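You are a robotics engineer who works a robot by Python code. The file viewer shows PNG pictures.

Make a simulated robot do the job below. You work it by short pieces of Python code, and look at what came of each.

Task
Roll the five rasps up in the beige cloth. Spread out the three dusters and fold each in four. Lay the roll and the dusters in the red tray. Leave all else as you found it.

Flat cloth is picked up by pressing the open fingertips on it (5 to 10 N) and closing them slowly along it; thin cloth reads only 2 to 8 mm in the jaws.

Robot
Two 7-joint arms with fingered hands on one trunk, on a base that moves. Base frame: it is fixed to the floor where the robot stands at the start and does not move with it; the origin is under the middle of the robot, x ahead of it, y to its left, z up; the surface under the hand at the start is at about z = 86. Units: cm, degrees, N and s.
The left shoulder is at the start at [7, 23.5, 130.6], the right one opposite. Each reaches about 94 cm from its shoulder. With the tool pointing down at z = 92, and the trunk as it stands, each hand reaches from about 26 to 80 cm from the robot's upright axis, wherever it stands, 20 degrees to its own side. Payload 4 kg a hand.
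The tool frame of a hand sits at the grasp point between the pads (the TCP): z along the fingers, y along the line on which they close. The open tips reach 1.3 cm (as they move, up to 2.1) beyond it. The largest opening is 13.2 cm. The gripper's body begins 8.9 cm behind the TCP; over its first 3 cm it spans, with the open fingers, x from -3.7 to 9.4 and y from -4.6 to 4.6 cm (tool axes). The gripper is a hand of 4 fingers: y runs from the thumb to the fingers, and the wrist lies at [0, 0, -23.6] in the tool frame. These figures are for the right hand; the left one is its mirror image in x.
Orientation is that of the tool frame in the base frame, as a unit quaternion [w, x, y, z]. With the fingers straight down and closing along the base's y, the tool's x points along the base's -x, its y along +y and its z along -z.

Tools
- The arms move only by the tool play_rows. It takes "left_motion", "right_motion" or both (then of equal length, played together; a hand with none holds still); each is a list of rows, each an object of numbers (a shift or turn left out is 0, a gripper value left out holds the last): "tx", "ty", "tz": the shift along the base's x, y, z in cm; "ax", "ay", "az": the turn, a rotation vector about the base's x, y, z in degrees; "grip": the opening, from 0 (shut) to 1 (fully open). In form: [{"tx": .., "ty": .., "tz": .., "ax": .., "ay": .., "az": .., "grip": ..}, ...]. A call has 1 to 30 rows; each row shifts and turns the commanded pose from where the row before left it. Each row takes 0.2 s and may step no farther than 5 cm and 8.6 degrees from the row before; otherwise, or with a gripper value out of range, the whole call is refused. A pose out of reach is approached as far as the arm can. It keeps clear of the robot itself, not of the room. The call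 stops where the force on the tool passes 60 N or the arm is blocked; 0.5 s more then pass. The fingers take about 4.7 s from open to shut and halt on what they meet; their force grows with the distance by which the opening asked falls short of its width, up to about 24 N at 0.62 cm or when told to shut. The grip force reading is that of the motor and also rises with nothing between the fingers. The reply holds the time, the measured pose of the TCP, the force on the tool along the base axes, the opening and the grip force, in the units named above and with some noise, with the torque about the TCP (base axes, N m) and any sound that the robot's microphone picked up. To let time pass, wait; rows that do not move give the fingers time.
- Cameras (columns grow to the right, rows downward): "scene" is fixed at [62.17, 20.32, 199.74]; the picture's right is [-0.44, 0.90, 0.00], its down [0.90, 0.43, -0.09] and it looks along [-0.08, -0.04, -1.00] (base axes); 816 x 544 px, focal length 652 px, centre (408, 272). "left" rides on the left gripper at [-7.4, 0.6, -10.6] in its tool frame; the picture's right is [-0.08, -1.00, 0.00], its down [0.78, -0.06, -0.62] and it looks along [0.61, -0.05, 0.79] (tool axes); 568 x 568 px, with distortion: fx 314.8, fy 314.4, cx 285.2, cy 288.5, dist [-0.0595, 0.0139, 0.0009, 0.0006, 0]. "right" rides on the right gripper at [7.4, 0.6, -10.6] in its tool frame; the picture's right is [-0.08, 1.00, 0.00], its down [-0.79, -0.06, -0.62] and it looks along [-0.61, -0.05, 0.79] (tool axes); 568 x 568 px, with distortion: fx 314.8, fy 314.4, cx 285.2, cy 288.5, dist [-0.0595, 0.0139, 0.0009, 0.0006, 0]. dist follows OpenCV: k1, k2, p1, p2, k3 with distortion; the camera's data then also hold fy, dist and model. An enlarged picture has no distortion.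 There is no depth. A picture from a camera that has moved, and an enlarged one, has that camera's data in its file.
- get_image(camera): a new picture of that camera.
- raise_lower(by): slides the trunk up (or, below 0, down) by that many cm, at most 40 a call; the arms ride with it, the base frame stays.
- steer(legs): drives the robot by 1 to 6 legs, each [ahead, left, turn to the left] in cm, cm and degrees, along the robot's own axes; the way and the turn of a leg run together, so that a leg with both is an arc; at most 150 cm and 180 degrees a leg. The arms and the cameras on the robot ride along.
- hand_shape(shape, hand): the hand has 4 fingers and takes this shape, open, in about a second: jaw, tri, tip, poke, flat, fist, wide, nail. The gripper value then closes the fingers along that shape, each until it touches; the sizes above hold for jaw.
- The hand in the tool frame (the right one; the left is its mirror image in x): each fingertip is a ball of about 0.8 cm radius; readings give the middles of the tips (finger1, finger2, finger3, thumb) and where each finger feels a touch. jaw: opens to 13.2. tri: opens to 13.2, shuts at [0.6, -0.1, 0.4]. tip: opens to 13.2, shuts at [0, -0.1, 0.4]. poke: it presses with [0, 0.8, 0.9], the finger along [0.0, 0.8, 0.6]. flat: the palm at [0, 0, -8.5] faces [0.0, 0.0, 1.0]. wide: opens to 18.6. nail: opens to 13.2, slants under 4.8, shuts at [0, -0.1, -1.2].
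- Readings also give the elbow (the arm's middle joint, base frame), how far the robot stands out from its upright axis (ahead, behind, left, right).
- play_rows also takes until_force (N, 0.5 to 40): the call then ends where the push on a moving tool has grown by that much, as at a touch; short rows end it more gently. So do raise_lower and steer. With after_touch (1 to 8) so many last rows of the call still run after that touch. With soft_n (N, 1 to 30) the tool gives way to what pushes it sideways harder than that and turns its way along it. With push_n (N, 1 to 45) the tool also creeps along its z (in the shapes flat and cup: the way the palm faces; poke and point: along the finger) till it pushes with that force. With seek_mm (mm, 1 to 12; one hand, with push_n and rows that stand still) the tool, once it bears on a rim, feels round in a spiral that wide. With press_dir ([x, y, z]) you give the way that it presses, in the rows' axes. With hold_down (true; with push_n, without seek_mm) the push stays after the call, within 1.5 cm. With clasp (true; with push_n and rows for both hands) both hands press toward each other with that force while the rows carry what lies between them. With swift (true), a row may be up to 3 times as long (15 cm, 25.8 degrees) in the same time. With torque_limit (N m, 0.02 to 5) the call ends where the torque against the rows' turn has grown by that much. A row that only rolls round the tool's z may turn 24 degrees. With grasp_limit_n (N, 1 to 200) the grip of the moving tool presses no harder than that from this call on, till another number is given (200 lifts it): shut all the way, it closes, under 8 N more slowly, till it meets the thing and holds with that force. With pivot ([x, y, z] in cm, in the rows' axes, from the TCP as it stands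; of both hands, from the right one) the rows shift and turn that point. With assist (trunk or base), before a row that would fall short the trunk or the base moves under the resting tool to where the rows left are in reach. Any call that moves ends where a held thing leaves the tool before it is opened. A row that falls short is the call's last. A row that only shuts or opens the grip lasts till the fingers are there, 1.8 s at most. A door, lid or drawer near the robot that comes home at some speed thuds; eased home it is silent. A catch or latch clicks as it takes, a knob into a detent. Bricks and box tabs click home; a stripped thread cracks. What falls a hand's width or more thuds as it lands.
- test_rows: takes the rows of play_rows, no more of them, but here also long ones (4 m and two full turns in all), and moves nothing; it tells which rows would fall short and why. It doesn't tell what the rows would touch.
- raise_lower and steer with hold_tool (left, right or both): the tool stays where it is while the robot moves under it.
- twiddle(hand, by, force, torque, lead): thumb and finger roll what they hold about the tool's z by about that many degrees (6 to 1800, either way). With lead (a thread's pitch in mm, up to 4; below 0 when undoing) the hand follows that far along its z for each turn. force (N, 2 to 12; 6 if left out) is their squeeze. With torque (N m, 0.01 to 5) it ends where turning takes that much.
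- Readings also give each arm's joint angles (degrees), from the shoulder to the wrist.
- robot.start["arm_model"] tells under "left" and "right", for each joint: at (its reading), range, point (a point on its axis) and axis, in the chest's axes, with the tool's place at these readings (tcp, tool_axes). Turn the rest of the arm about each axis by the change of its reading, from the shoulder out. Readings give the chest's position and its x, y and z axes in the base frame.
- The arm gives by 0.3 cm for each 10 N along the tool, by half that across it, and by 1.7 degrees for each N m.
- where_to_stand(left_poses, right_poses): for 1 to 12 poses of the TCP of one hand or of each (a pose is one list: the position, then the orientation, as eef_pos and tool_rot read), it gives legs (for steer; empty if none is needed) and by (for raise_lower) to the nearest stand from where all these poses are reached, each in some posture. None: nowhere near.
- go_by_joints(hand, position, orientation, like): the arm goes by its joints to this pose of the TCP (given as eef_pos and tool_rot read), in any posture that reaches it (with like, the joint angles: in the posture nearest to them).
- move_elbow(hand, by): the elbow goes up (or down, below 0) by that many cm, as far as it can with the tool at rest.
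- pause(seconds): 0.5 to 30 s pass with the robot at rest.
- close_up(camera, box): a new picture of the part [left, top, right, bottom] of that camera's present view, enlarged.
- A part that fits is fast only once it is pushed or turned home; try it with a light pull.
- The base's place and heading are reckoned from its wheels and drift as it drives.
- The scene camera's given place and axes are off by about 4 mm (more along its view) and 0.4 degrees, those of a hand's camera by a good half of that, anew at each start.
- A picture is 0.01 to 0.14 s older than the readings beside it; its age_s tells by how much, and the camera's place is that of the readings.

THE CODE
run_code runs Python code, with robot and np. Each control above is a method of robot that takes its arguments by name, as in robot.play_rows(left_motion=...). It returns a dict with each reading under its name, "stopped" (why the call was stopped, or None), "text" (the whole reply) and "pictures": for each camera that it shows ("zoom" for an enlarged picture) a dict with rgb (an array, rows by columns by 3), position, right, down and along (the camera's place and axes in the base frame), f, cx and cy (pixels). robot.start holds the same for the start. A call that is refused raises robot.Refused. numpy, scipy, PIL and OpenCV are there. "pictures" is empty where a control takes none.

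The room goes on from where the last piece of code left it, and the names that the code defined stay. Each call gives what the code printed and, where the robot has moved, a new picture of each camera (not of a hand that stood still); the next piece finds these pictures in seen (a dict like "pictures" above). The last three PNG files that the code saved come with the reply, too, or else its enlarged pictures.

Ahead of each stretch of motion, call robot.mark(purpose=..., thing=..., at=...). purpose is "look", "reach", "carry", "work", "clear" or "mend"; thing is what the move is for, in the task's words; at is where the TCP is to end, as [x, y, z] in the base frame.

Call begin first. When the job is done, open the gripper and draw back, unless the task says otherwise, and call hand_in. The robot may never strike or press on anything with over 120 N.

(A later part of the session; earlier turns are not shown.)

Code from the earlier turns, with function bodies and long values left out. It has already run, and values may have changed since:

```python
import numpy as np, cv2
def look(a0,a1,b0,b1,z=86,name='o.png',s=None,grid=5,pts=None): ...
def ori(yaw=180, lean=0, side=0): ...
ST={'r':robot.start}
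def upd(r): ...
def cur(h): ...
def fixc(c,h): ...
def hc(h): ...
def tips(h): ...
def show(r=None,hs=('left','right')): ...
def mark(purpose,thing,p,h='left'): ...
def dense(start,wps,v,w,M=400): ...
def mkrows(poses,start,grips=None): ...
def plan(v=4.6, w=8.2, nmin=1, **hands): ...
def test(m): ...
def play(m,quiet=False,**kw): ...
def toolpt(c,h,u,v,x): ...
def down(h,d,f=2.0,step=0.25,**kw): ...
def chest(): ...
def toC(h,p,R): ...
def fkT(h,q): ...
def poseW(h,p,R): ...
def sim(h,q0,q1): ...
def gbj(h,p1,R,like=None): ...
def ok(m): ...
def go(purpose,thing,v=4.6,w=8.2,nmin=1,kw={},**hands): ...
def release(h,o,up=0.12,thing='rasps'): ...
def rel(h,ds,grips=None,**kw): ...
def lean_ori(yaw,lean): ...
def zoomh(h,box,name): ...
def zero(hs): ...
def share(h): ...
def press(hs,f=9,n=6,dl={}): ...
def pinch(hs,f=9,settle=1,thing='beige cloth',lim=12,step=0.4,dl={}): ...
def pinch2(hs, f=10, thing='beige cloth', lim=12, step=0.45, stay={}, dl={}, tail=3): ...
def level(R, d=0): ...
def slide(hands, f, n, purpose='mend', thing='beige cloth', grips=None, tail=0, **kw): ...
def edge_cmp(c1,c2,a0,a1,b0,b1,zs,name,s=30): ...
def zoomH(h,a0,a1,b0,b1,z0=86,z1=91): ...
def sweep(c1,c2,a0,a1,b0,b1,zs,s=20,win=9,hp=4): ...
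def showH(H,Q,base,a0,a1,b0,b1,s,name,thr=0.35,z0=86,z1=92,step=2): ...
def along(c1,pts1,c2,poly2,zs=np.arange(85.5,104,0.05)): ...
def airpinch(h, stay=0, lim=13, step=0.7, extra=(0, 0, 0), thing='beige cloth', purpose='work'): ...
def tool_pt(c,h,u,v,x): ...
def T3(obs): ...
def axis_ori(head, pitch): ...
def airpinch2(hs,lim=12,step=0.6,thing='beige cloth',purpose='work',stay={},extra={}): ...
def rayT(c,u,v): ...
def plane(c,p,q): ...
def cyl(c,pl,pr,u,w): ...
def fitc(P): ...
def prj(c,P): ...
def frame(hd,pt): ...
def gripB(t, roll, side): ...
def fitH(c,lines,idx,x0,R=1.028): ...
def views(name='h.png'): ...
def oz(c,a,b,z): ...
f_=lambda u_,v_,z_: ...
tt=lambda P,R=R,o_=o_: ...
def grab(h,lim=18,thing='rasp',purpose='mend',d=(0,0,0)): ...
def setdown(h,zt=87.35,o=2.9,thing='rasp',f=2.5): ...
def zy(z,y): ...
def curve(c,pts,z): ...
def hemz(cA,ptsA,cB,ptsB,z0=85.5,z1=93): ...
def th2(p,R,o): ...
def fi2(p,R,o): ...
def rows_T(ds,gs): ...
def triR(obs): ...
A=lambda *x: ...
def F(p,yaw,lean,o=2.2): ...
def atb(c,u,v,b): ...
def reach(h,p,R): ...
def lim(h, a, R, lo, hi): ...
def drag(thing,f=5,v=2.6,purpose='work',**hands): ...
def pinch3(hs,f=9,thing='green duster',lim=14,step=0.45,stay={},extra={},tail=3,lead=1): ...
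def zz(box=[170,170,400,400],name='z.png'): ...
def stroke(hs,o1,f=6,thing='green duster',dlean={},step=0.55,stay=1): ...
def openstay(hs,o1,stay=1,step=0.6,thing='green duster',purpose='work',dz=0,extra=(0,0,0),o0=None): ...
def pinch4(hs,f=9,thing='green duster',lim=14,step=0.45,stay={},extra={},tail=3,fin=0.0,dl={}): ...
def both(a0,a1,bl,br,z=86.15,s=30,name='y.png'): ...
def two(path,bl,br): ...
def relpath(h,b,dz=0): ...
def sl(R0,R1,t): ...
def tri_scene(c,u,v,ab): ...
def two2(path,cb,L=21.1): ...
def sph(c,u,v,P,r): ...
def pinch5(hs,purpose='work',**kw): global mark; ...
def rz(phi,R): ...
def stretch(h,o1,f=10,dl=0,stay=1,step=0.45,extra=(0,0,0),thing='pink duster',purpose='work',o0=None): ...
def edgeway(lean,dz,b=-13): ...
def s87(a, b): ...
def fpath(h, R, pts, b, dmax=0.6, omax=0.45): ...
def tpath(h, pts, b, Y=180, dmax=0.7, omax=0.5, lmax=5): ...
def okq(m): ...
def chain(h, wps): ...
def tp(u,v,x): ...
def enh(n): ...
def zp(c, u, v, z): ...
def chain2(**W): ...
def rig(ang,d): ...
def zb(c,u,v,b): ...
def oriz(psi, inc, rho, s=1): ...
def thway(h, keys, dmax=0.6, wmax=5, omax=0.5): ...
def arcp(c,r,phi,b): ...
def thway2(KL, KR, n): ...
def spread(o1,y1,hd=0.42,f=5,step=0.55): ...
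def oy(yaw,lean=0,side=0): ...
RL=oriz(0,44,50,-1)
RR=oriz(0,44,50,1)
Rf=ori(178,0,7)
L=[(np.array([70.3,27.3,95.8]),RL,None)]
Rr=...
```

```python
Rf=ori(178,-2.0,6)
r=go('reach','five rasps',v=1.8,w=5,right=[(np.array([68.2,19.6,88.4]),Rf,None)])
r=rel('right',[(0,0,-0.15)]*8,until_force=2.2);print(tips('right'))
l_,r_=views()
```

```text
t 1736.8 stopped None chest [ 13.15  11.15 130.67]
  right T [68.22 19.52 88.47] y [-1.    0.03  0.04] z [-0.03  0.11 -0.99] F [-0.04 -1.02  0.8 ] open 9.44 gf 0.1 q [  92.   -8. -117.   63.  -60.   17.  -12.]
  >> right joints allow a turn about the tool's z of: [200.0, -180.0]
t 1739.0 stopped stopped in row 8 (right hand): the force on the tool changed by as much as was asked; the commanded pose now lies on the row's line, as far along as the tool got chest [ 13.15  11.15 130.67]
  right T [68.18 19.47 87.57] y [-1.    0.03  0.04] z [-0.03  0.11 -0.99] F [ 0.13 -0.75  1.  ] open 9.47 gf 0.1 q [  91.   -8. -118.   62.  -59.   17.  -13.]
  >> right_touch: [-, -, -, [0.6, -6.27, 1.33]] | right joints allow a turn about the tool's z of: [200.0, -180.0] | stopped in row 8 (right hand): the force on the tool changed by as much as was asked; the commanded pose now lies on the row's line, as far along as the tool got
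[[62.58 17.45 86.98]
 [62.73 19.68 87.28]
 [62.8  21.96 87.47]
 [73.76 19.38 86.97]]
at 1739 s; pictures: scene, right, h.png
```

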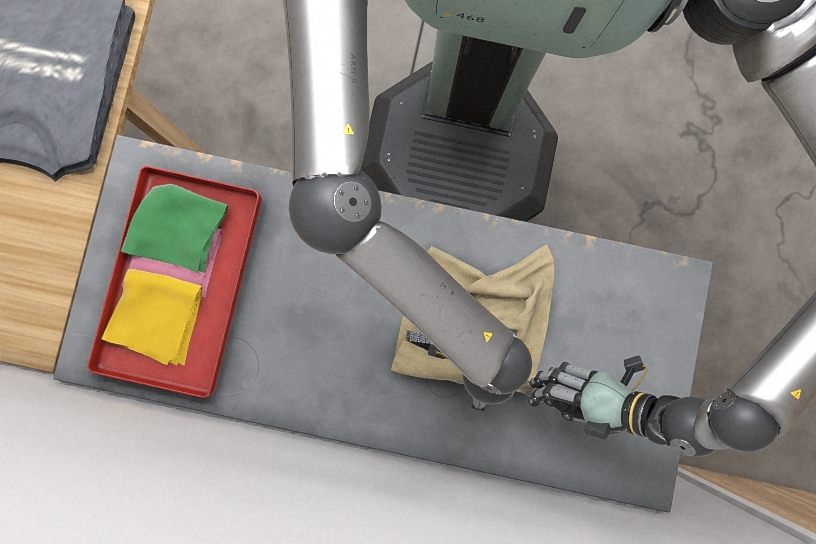

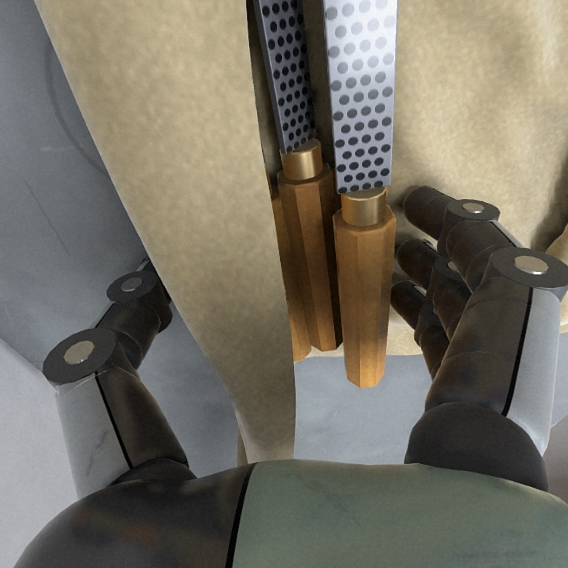

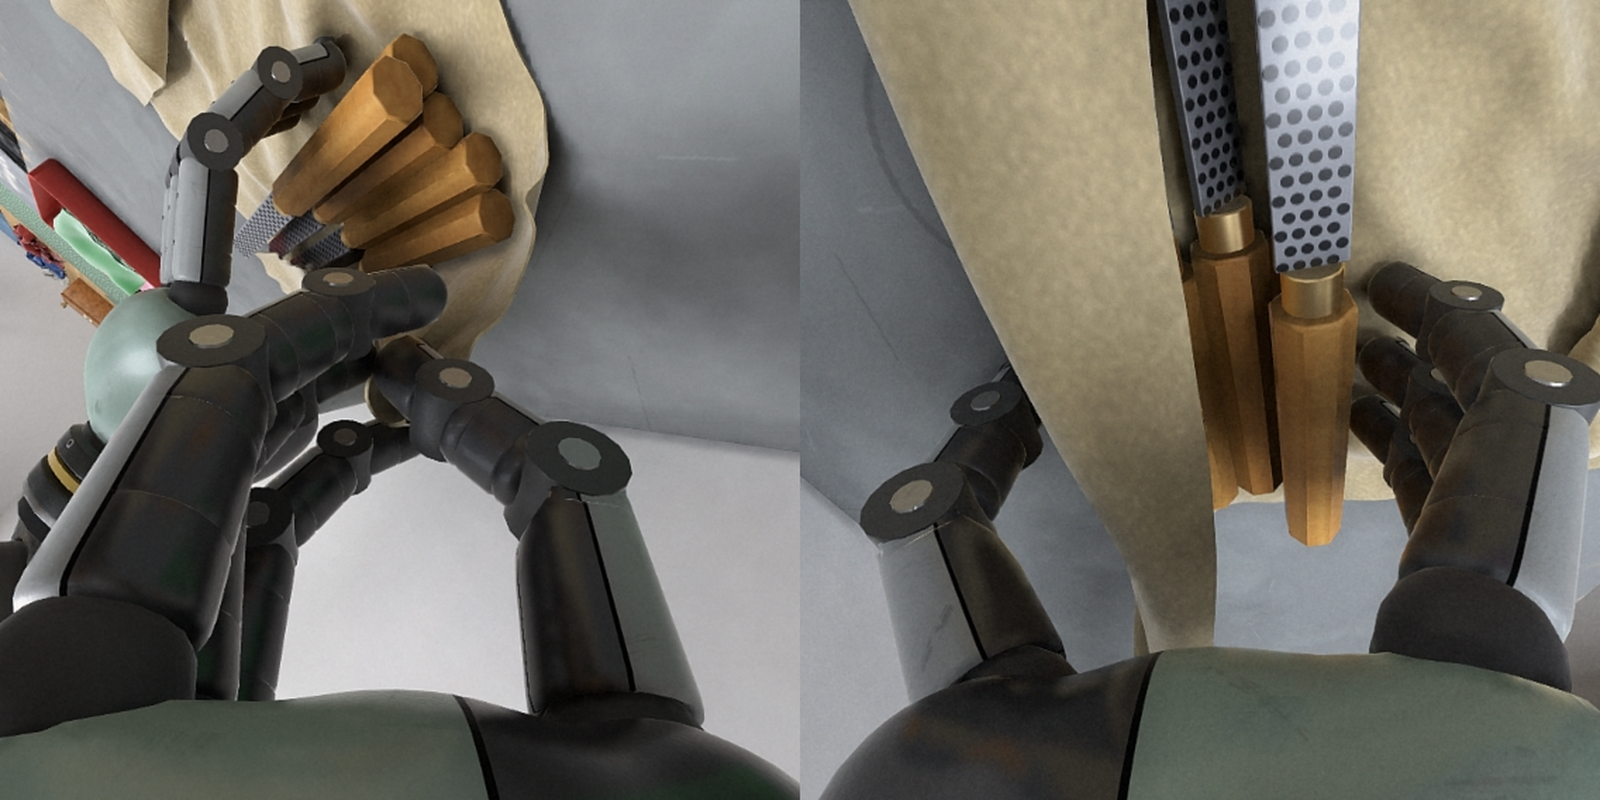

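```python
mark('work','five rasps',cur('right')[0],'right')
r=rel('right',[(0,0,0.02),(0,0,0),(0,0,0),(0,0,0)],grips=[9.0,8.6,8.2,8.2],grasp_limit_n=5);print(tips('right'))
r=go('work','beige cloth',v=0.45,w=5,left=[(np.array([69.6,26.6,97.7]),RL,None)]);show(r)
l_,r_=views()
```

```text
t 1740.8 stopped None chest [ 13.14  11.15 130.67]
  right T [68.16 19.48 87.58] y [-1.    0.03  0.04] z [-0.03  0.11 -0.99] F [-0.92 -0.4   0.7 ] open 8.19 gf 0.1 q [  91.   -9. -118.   62.  -59.   17.  -13.]
  >> left_mean force: [-0.48, -0.63, -0.49] | right_mean force: [-0.27, -0.65, 1.09] | right_touch: [-, -, [-2.4, 4.28, 0.54], -] | right joints allow a turn about the tool's z of: [200.0, -180.0]
[[63.18 17.37 86.99]
 [63.25 19.66 87.31]
 [63.15 21.95 87.54]
 [73.34 19.38 87.15]]
t 1742.6 stopped None chest [ 13.13  11.16 130.67]
  left T [69.54 26.57 97.71] y [-0.64 -0.55  0.53] z [ 0.   -0.69 -0.72] F [-0.6  -0.37 -0.9 ] open 0.0 gf 14.7 q [ 77.  54. -86.  90. -56.  28.   0.]
  >> right_touch: [-, -, [-2.37, 4.23, 0.65], -] | left joints allow a turn about the tool's z of: [190.0, -180.0]
t 1742.6 stopped None chest [ 13.13  11.16 130.67]
  left T [69.54 26.57 97.71] y [-0.64 -0.55  0.53] z [ 0.   -0.69 -0.72] F [-0.6  -0.37 -0.9 ] open 0.0 gf 14.7 q [ 77.  54. -86.  90. -56.  28.   0.]
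  right T [68.16 19.48 87.59] y [-1.    0.03  0.04] z [-0.03  0.11 -0.99] F [-0.72 -0.44  0.8 ] open 8.18 gf 0.1 q [  91.   -9. -118.   62.  -59.   17.  -13.]
  >> right_touch: [-, -, [-2.37, 4.23, 0.65], -] | left joints allow a turn about the tool's z of: [190.0, -180.0]
at 1743 s; pictures: scene, right, left, h.png
```

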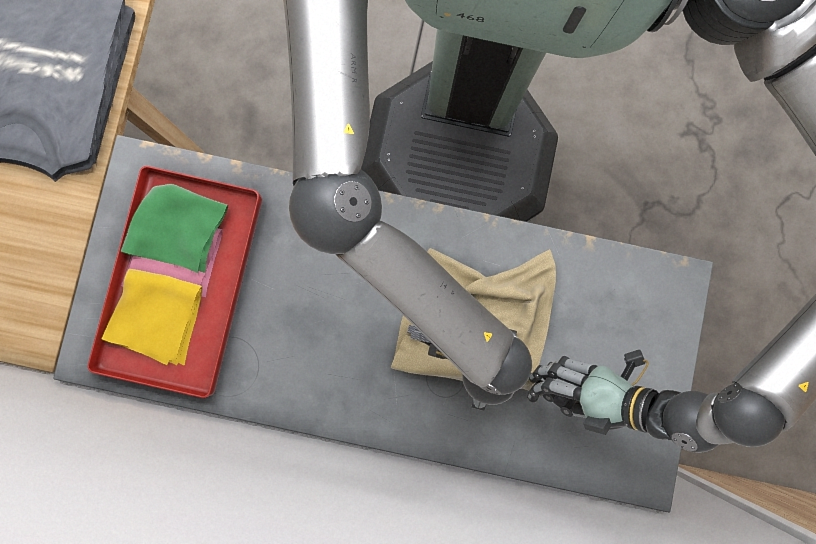

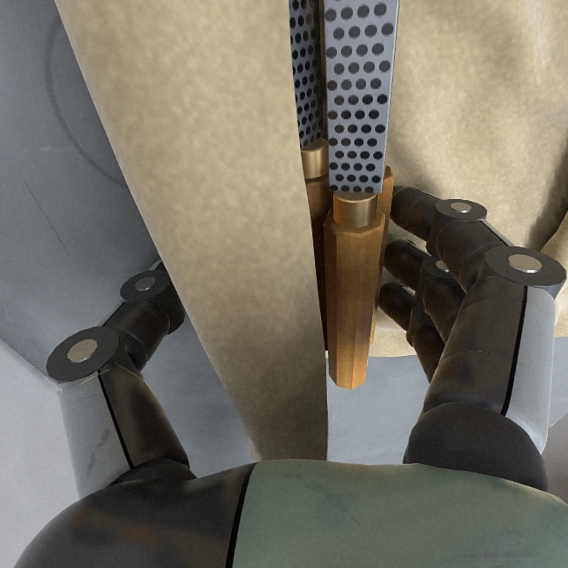

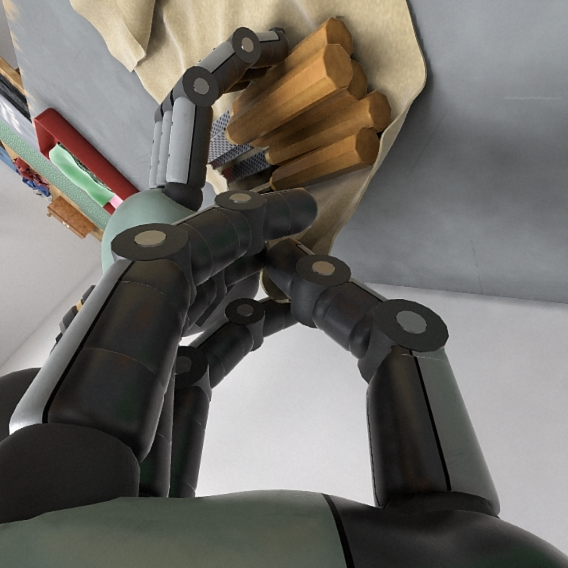

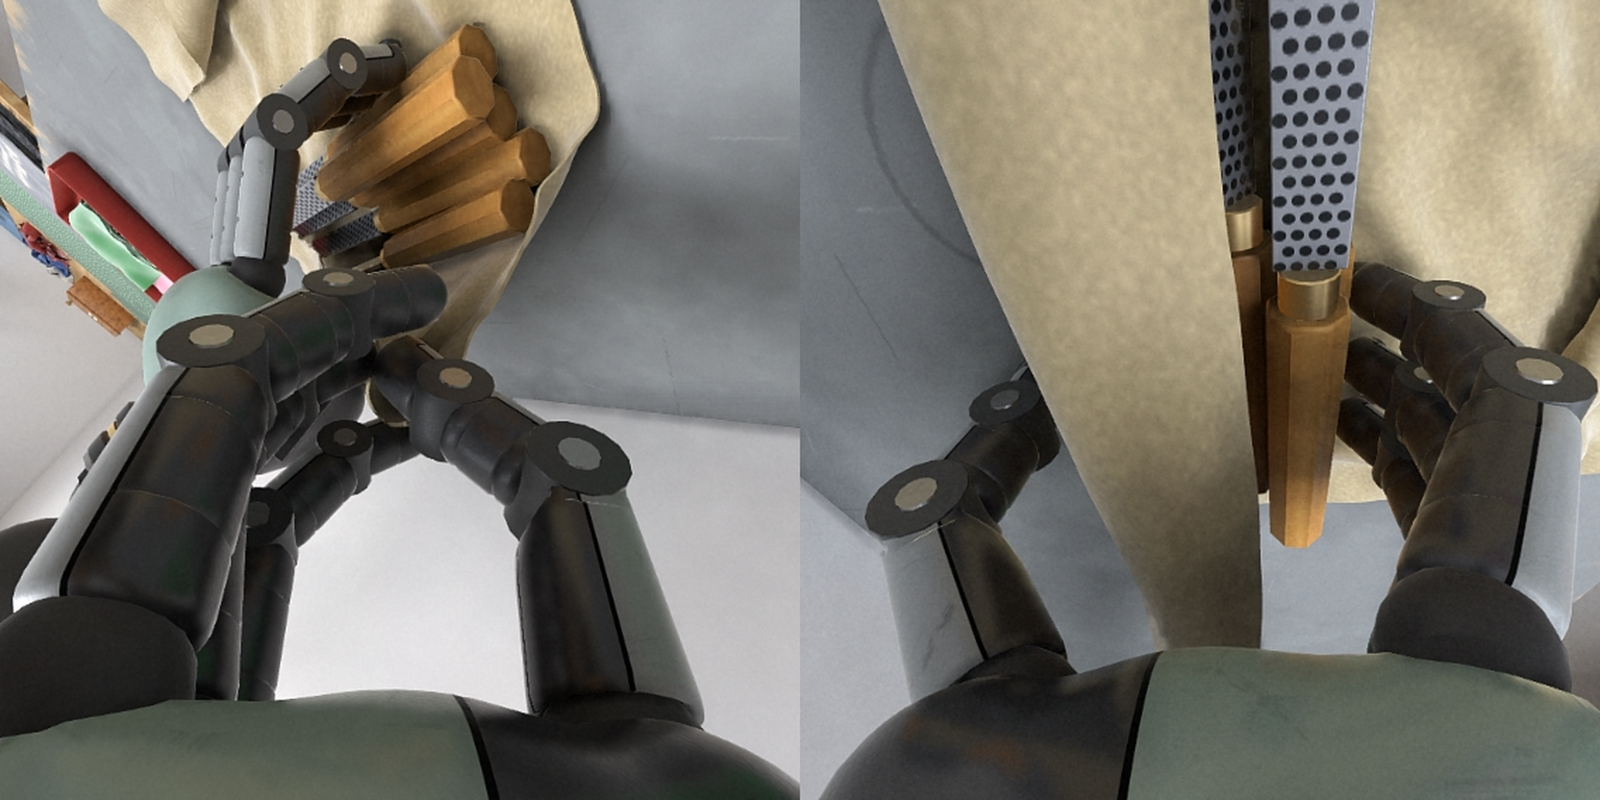

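```python
def closef(h,o1,step=0.35,dz=0,lim=5,stay=1,thing='five rasps',extra=(0,0,0)):
    o=ST['r'][h+'_opening'];n=int(np.ceil(abs(o-o1)/step));g=np.linspace(o,o1,n+1);R=cur(h)[1];y=R[:,1].copy();y[2]=0
    ds=[tuple(y*stay*(g[i-1]-g[i])/2+np.array([0,0,dz/n])+np.array(extra)/n) for i in range(1,n+1)]+[(0,0,0)]
    mark('work',thing,cur(h)[0]+np.sum(ds,0),h);return rel(h,ds,grips=list(g[1:])+[None],grasp_limit_n=lim)
r=closef('right',6.8,dz=-0.1);print(tips('right'))
cl=zoomh('left',[200,0,450,250],'l.png');enh('l.png')
l_,r_=views()
```

```text
t 1744.5 stopped None chest [ 13.12  11.16 130.67]
  right T [67.44 19.49 87.57] y [-1.    0.03  0.04] z [-0.03  0.11 -0.99] F [-0.61  0.46  1.2 ] open 6.38 gf 1.5 q [  91.   -8. -117.   65.  -59.   16.  -12.]
  >> right_touch: [[2.32, 3.31, 0.65], [0.01, 3.38, 0.46], [-2.32, 3.41, 0.57], [0.69, -4.49, 1.34]] | right joints allow a turn about the tool's z of: [200.0, -180.0]
[[63.22 17.35 86.99]
 [63.31 19.64 87.28]
 [63.39 21.96 87.49]
 [71.44 19.38 87.05]]
at 1745 s; pictures: scene, right, l.png, h.png
```

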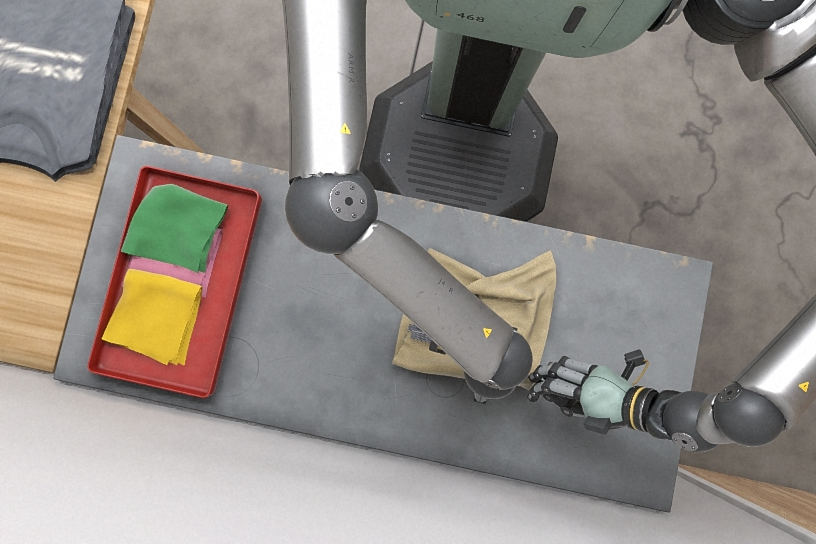

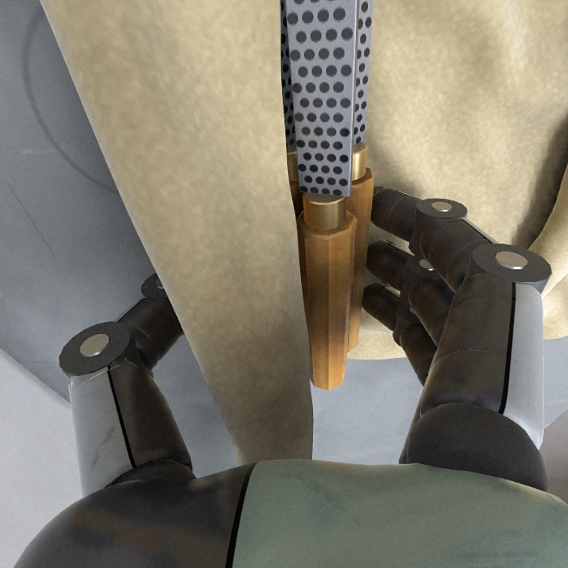

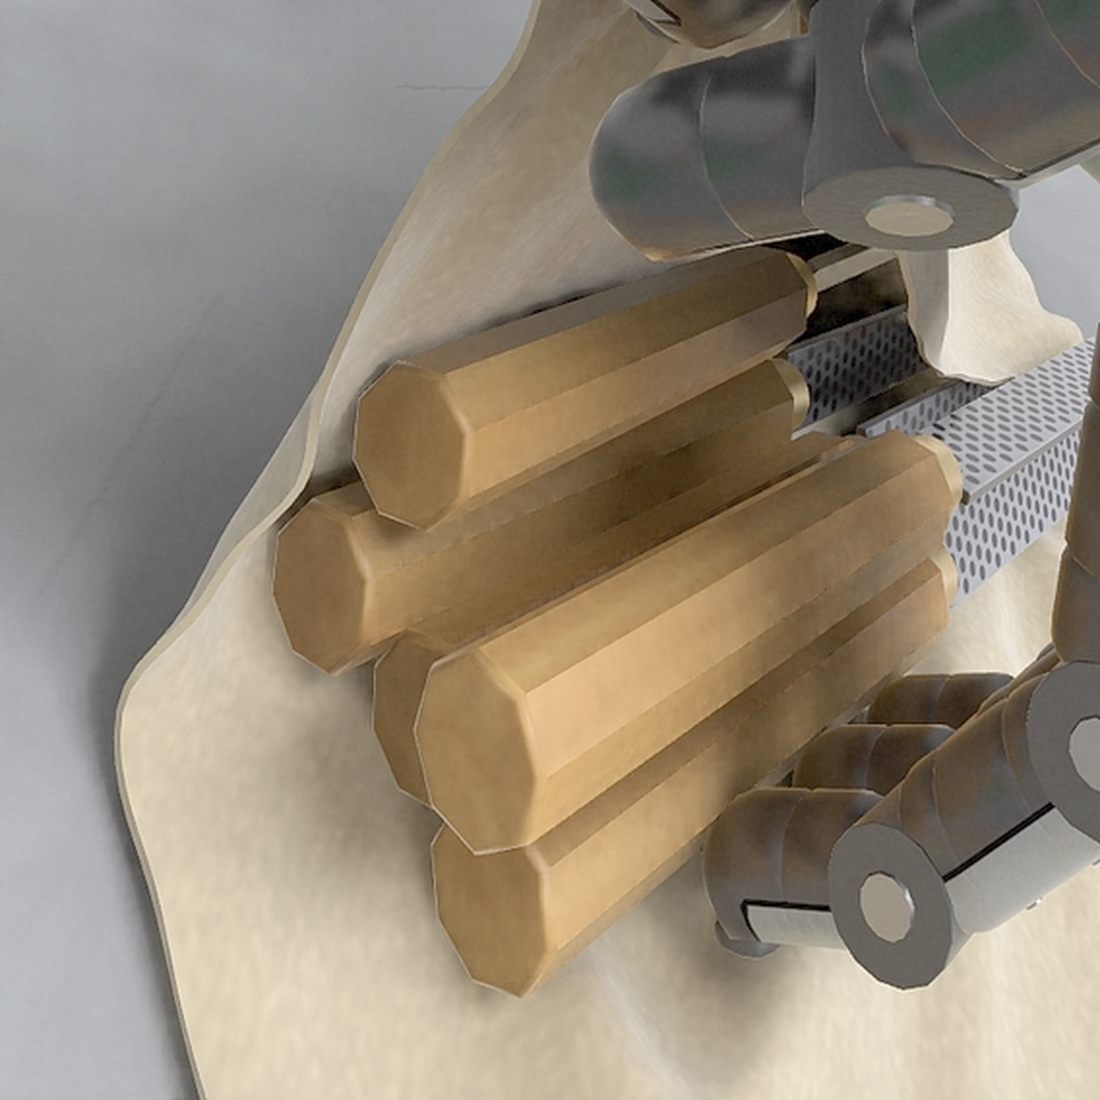

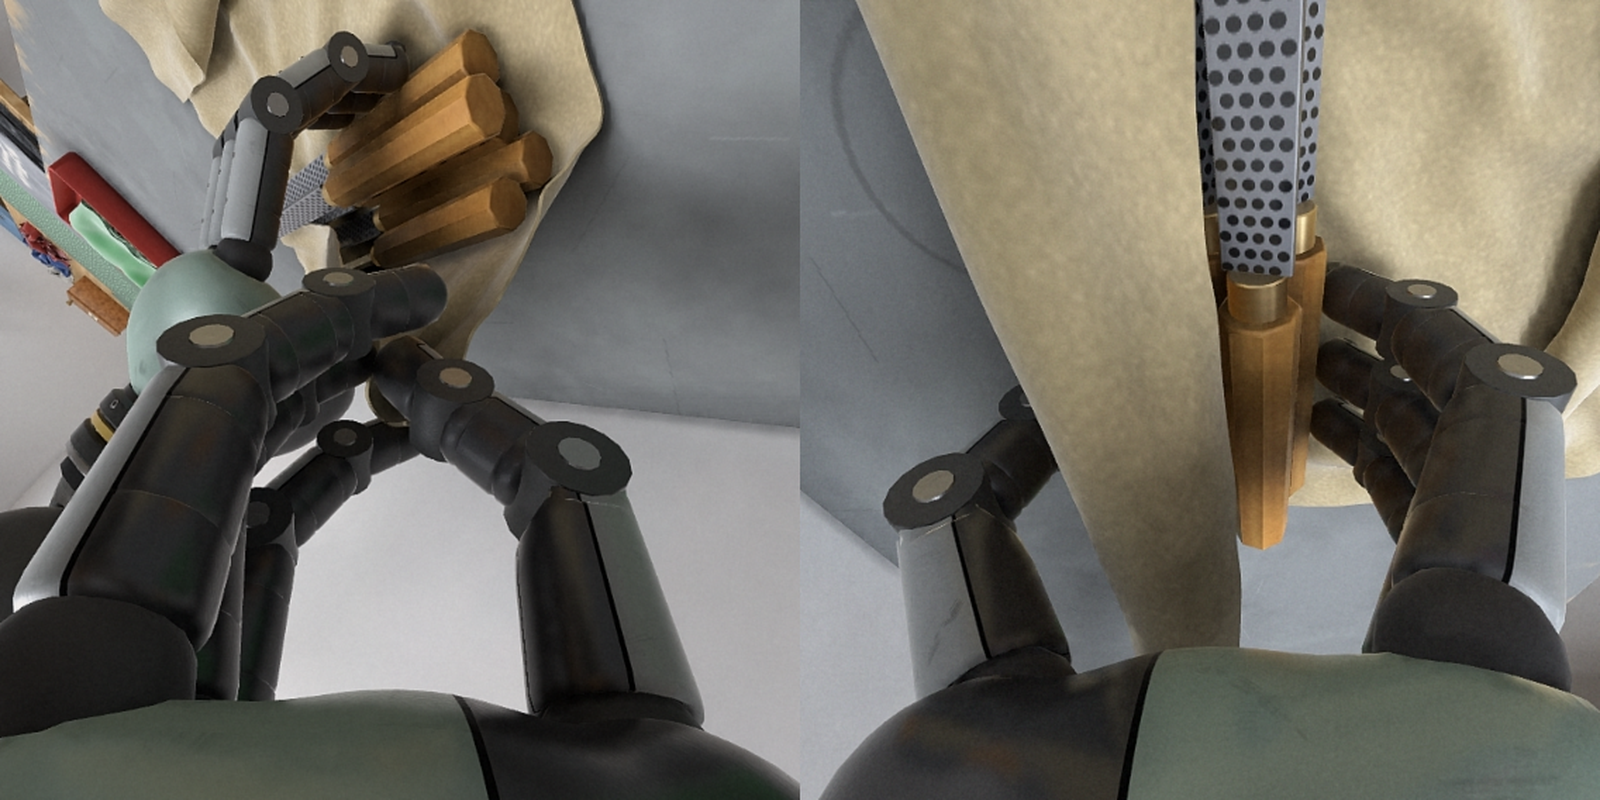

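```python
f2=tips('right')[1];poses=[];g=[]
way=[(71.55,87.5),(71.6,87.95),(71.45,88.35),(71.15,88.65),(70.8,88.8),(70.45,88.9),(70.1,88.95),(70.1,88.95)]
for a,z in way:
    d=np.hypot(a-f2[0],z-f2[2]);o=d-1.75;lean=np.degrees(np.arctan2(z-f2[2],a-f2[0]))-0.7
    R=ori(178,lean,6);poses.append((fi2(f2+np.array([0,0,0.05]),R,o),R));g.append(o)
print(np.round(g,2))
pl,Rl=cur('left')
m={'right_motion':mkrows(poses,cur('right'),g),'left_motion':mkrows([(pl+np.array([-3.2,0,0.0])*min(1,(i+1)/7),Rl) for i in range(8)],cur('left'))}
print(ok(m));mark('work','five rasps',poses[-1][0],'right');r=play(m,grasp_limit_n=4);print(tips('right'))
cl=zoomh('left',[200,0,500,300],'l.png');enh('l.png')
l_,r_=views()
```

```text
[6.49 6.56 6.46 6.2  5.89 5.57 5.24 5.24]
True
t 1746.9 stopped None chest [ 13.1   11.15 130.67]
  right T [66.51 19.44 88.5 ] y [-0.97  0.05 -0.22] z [ 0.23  0.1  -0.97] F [-1.33 -0.4   0.7 ] open 5.08 gf 1.3 q [  94.   -4. -116.   83.  -58.   -6.    0.]
  left T [66.41 26.54 97.75] y [-0.64 -0.55  0.53] z [ 0.   -0.69 -0.72] F [-0.21 -0.46 -0.1 ] open 0.0 gf 4.3 q [ 75.  59. -85.  98. -55.  25.   3.]
  >> right_touch: [[2.28, 2.64, 0.74], [-0.03, 2.84, 0.69], [-2.24, 2.84, 0.64], -] | left joints allow a turn about the tool's z of: [180.0, -180.0] | right joints allow a turn about the tool's z of: [190.0, -190.0]
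[[63.23 17.32 86.97]
 [63.2  19.63 87.19]
 [63.22 21.85 87.56]
 [69.92 19.27 88.87]]
at 1747 s; pictures: scene, right, left, l.png, h.png
```

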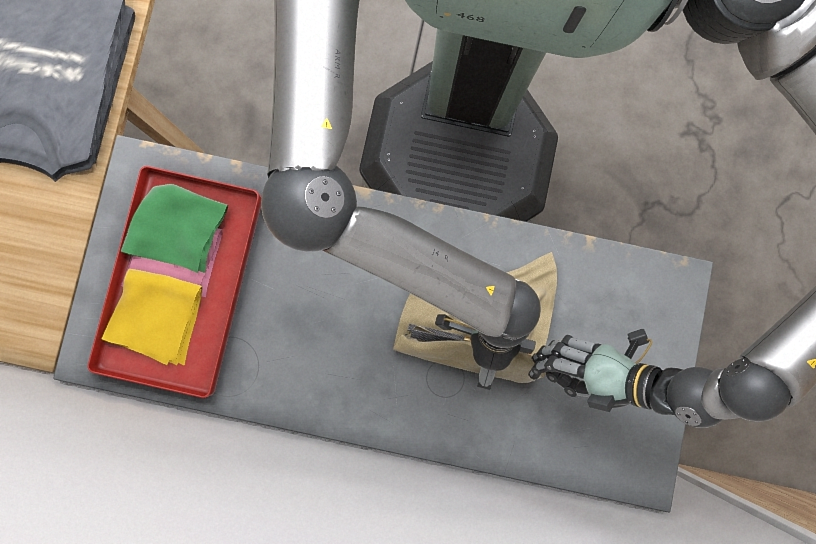

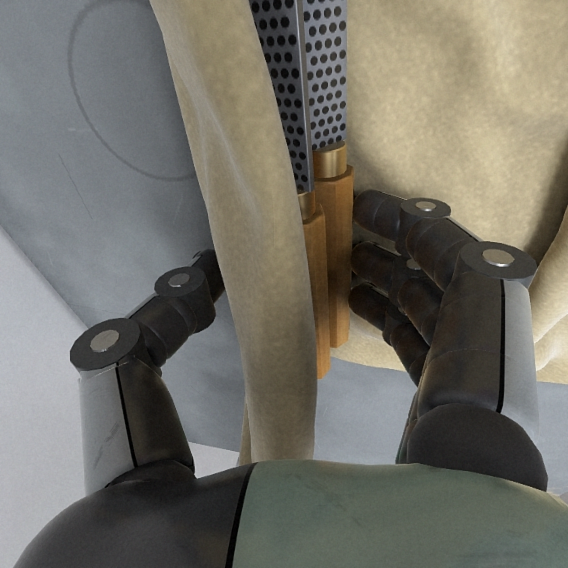

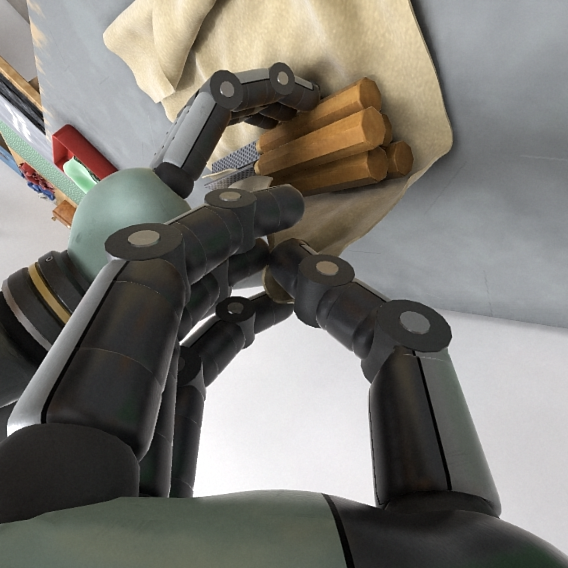

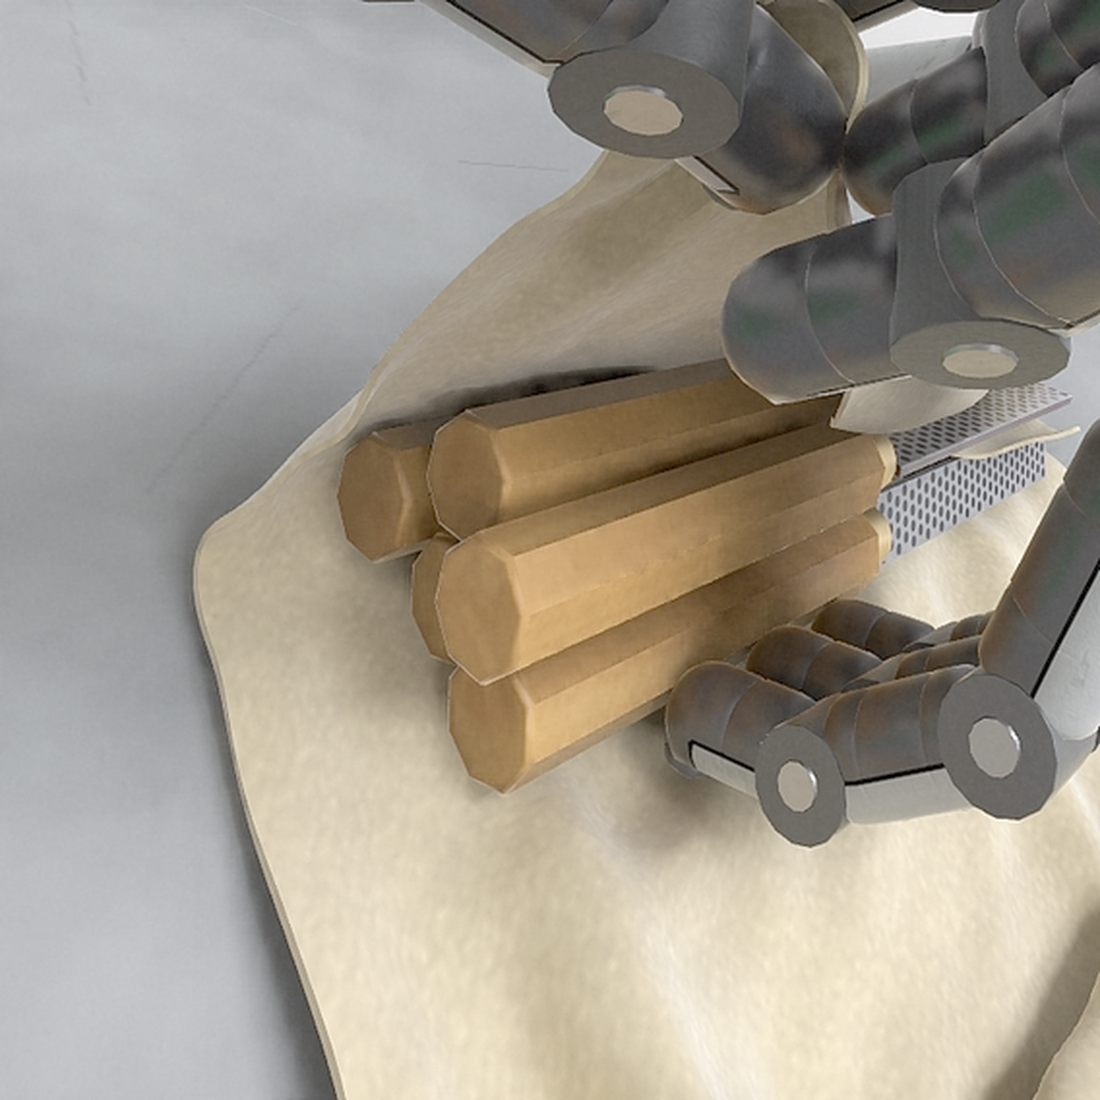

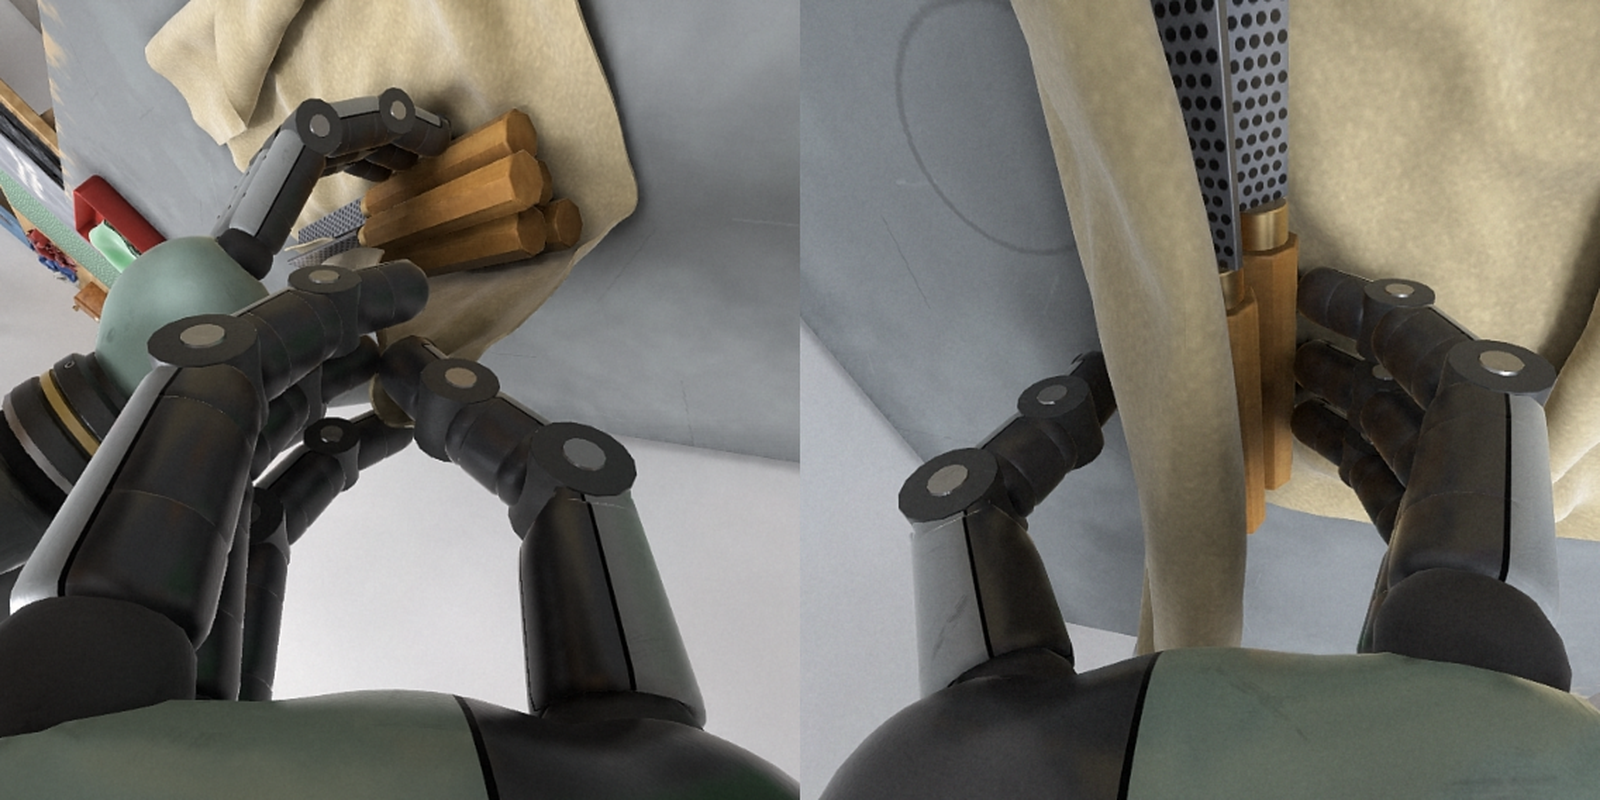

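```python
p,R=cur('right')
mark('clear','five rasps',p+np.array([0,0,6]),'right')
rows=[dict(grip=x/13.2,tz=z) for x,z in [(5.6,0.02),(6.2,0.05),(6.8,0.3),(7.4,0.9),(7.8,1.5),(7.8,2.0)]]
r=upd(robot.play_rows(right_motion=rows,left_motion=[{'grip':0}]*6,grasp_limit_n=15));show(r)
RR=oriz(0,46,45,1);qR=th2(A(68.5,-0.8,89.3),RR,4.2)
r=go('reach','beige cloth',v=3,w=8,right=[(np.array([66.8,14,96.5]),ori(178,5,12),6),(np.array([66.5,4,95.5]),oriz(0,34,28,1),4.2),(qR,RR,4.2)])
c,_=look(56,78,-4,34,z=88.5,name='o.png',grid=1)
cr=zoomh('right',[130,130,438,438],'r.png');enh('r.png')
cl=zoomh('left',[180,30,480,330],'l.png');enh('l.png')
```

```text
t 1749.3 stopped None chest [ 13.12  11.14 130.67]
  left T [66.42 26.53 97.74] y [-0.64 -0.55  0.53] z [ 0.   -0.69 -0.72] F [-0.14 -0.58 -0.5 ] open 0.0 gf 14.8 q [ 75.  59. -85.  98. -55.  25.   3.]
  right T [66.62 19.4  93.27] y [-0.97  0.05 -0.22] z [ 0.23  0.1  -0.97] F [ 0.37 -0.19  0.7 ] open 7.72 gf 0.0 q [  98.   -3. -113.   86.  -61.   -4.    2.]
  >> left joints allow a turn about the tool's z of: [180.0, -180.0] | right joints allow a turn about the tool's z of: [180.0, -170.0]
t 1752.7 stopped None chest [ 13.09  10.96 130.82]
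  right T [66.24  0.46 91.08] y [-0.71  0.49  0.51] z [-0.    0.72 -0.7 ] F [-0.45 -1.43  0.7 ] open 4.17 gf 0.1 q [  78.   48. -103.   95.  -35.   22.    5.]
  >> right joints allow a turn about the tool's z of: [180.0, -190.0]
at 1753 s; pictures: scene, right, o.png, r.png, l.png
```

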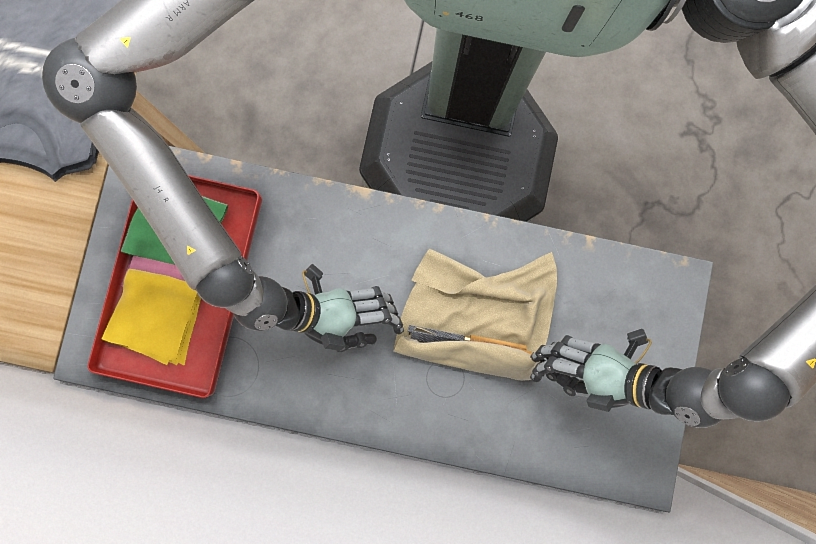

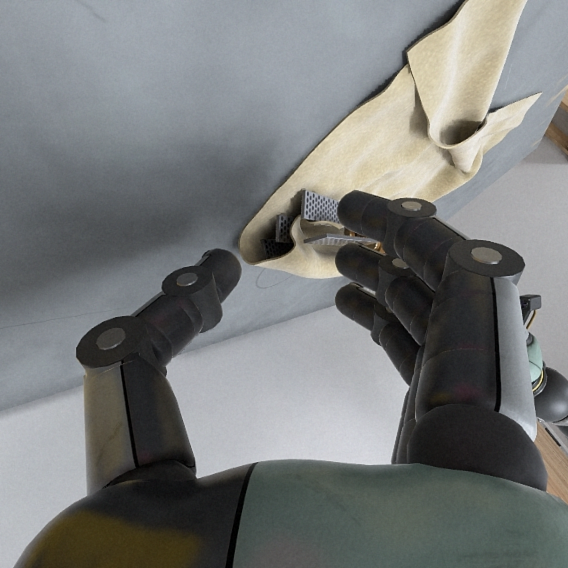

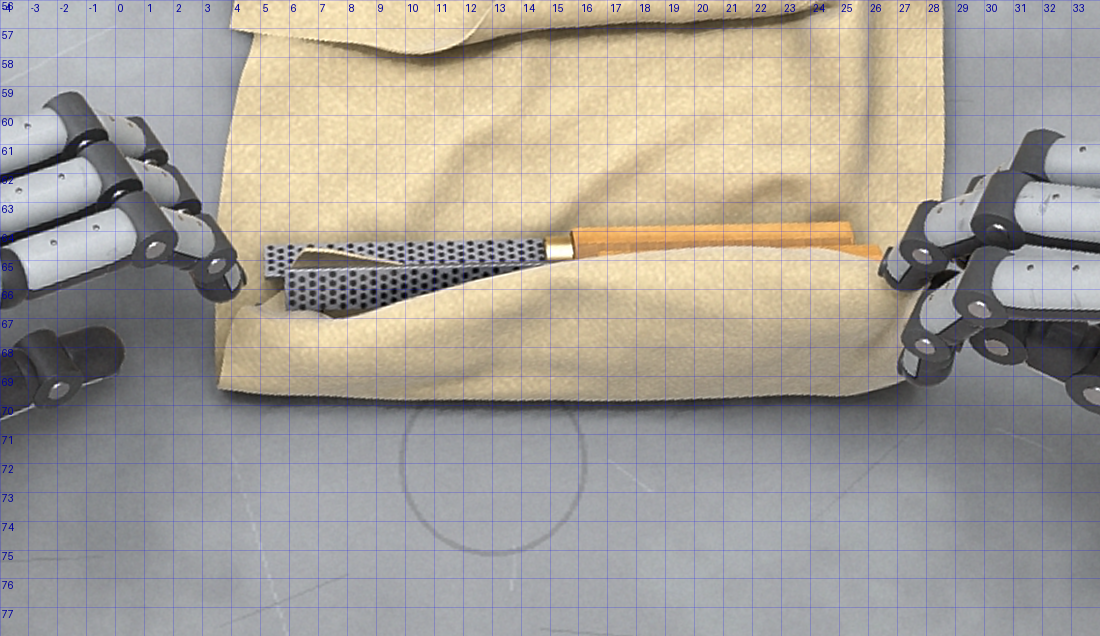

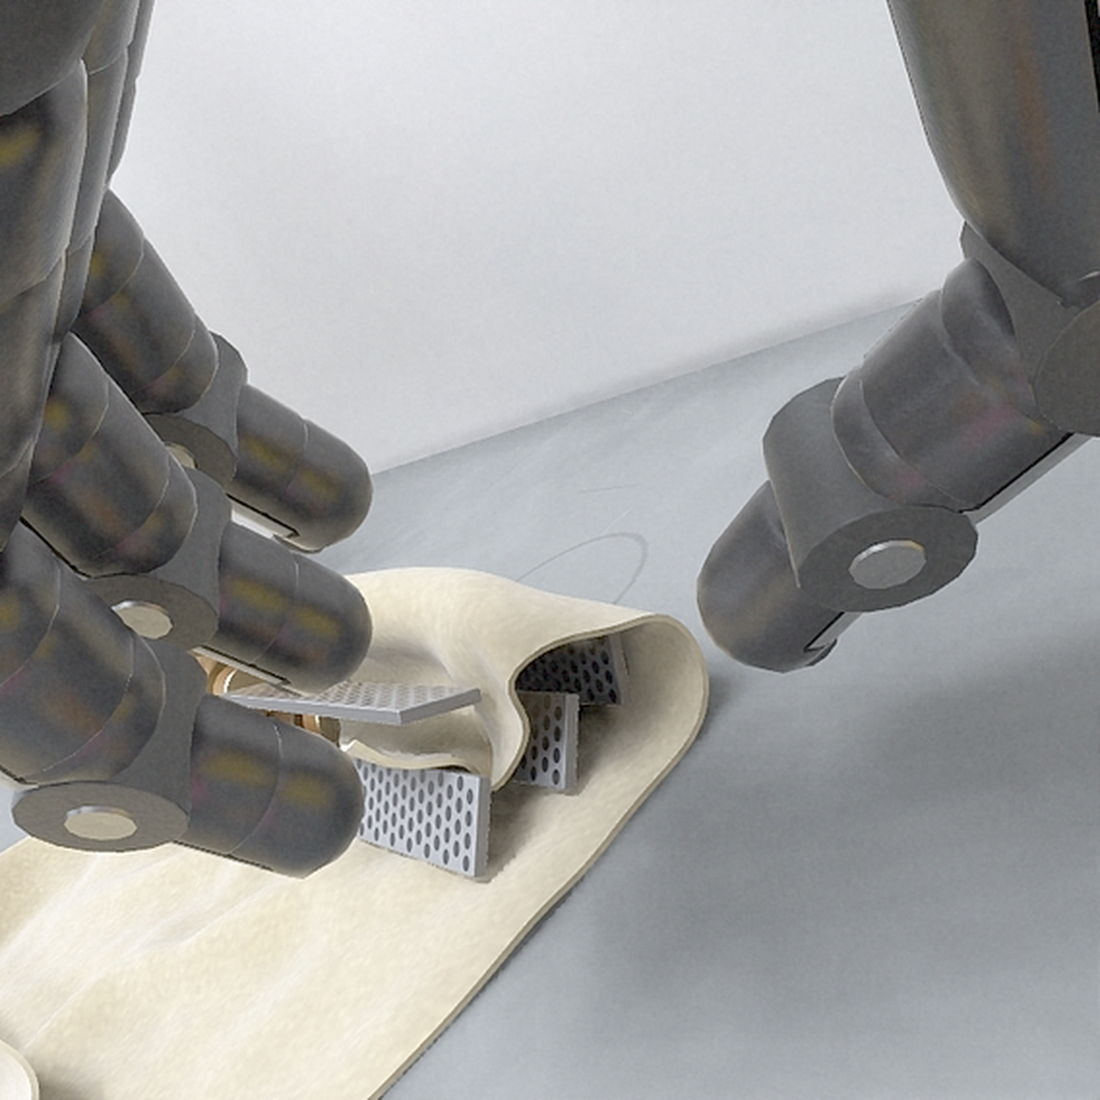

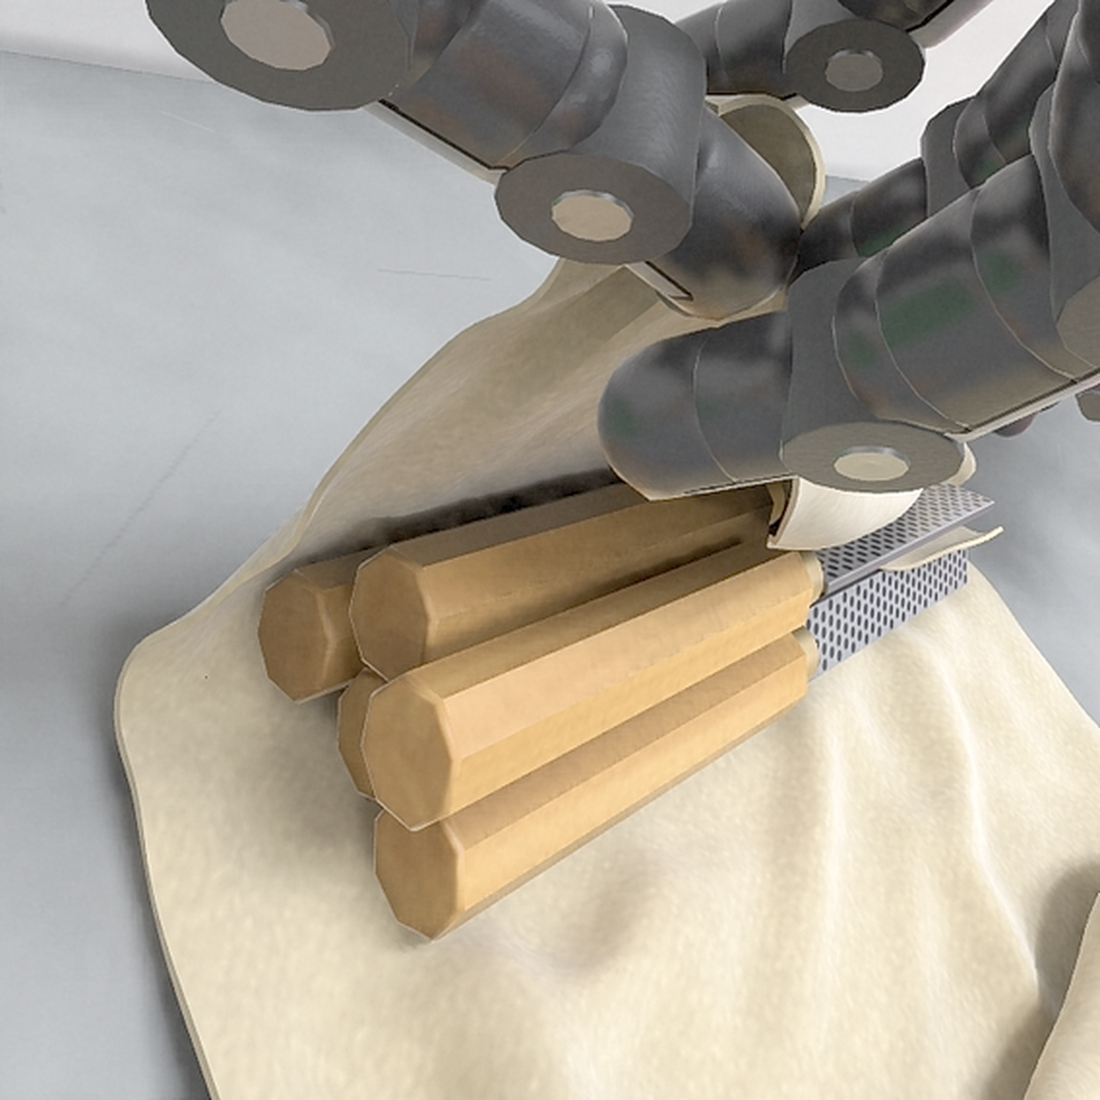

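```python
for u,v,b in [(705,700,3.45),(680,622,3.5),(620,628,3.7),(560,645,3.9),(515,685,4.3),(525,730,4.5),(500,790,5.0),(350,745,6.5)]: print('edge',(u,v),zb(cr,u,v,b))
for u,v,b in [(485,778,5.1),(482,875,5.1),(575,695,4.9),(572,790,4.9),(620,640,5.2),(622,700,5.2),(400,715,5.8),(480,695,5.8)]: print('blade',(u,v),zb(cr,u,v,b))
c,_=look(62,72,0,12,z=89,name='o.png',grid=1)
cr2=zoomh('right',[220,200,330,310],'r.png');enh('r.png')
```

```text
edge (705, 700) [69.11  3.45 86.67]
edge (680, 622) [69.58  3.5  87.95]
edge (620, 628) [68.7   3.7  88.56]
edge (560, 645) [67.75  3.9  89.  ]
edge (515, 685) [66.9  4.3 88.9]
edge (525, 730) [66.67  4.5  88.15]
edge (500, 790) [65.91  5.   87.51]
edge (350, 745) [64.84  6.5  89.31]
blade (485, 778) [65.86  5.1  87.8 ]
blade (482, 875) [64.85  5.1  86.67]
blade (575, 695) [67.92  4.9  87.76]
blade (572, 790) [66.87  4.9  86.6 ]
blade (620, 640) [69.4   5.2  87.72]
blade (622, 700) [68.75  5.2  86.89]
blade (400, 715) [65.6   5.8  89.33]
blade (480, 695) [66.91  5.8  88.61]
at 1753 s; pictures: o.png, r.png
```

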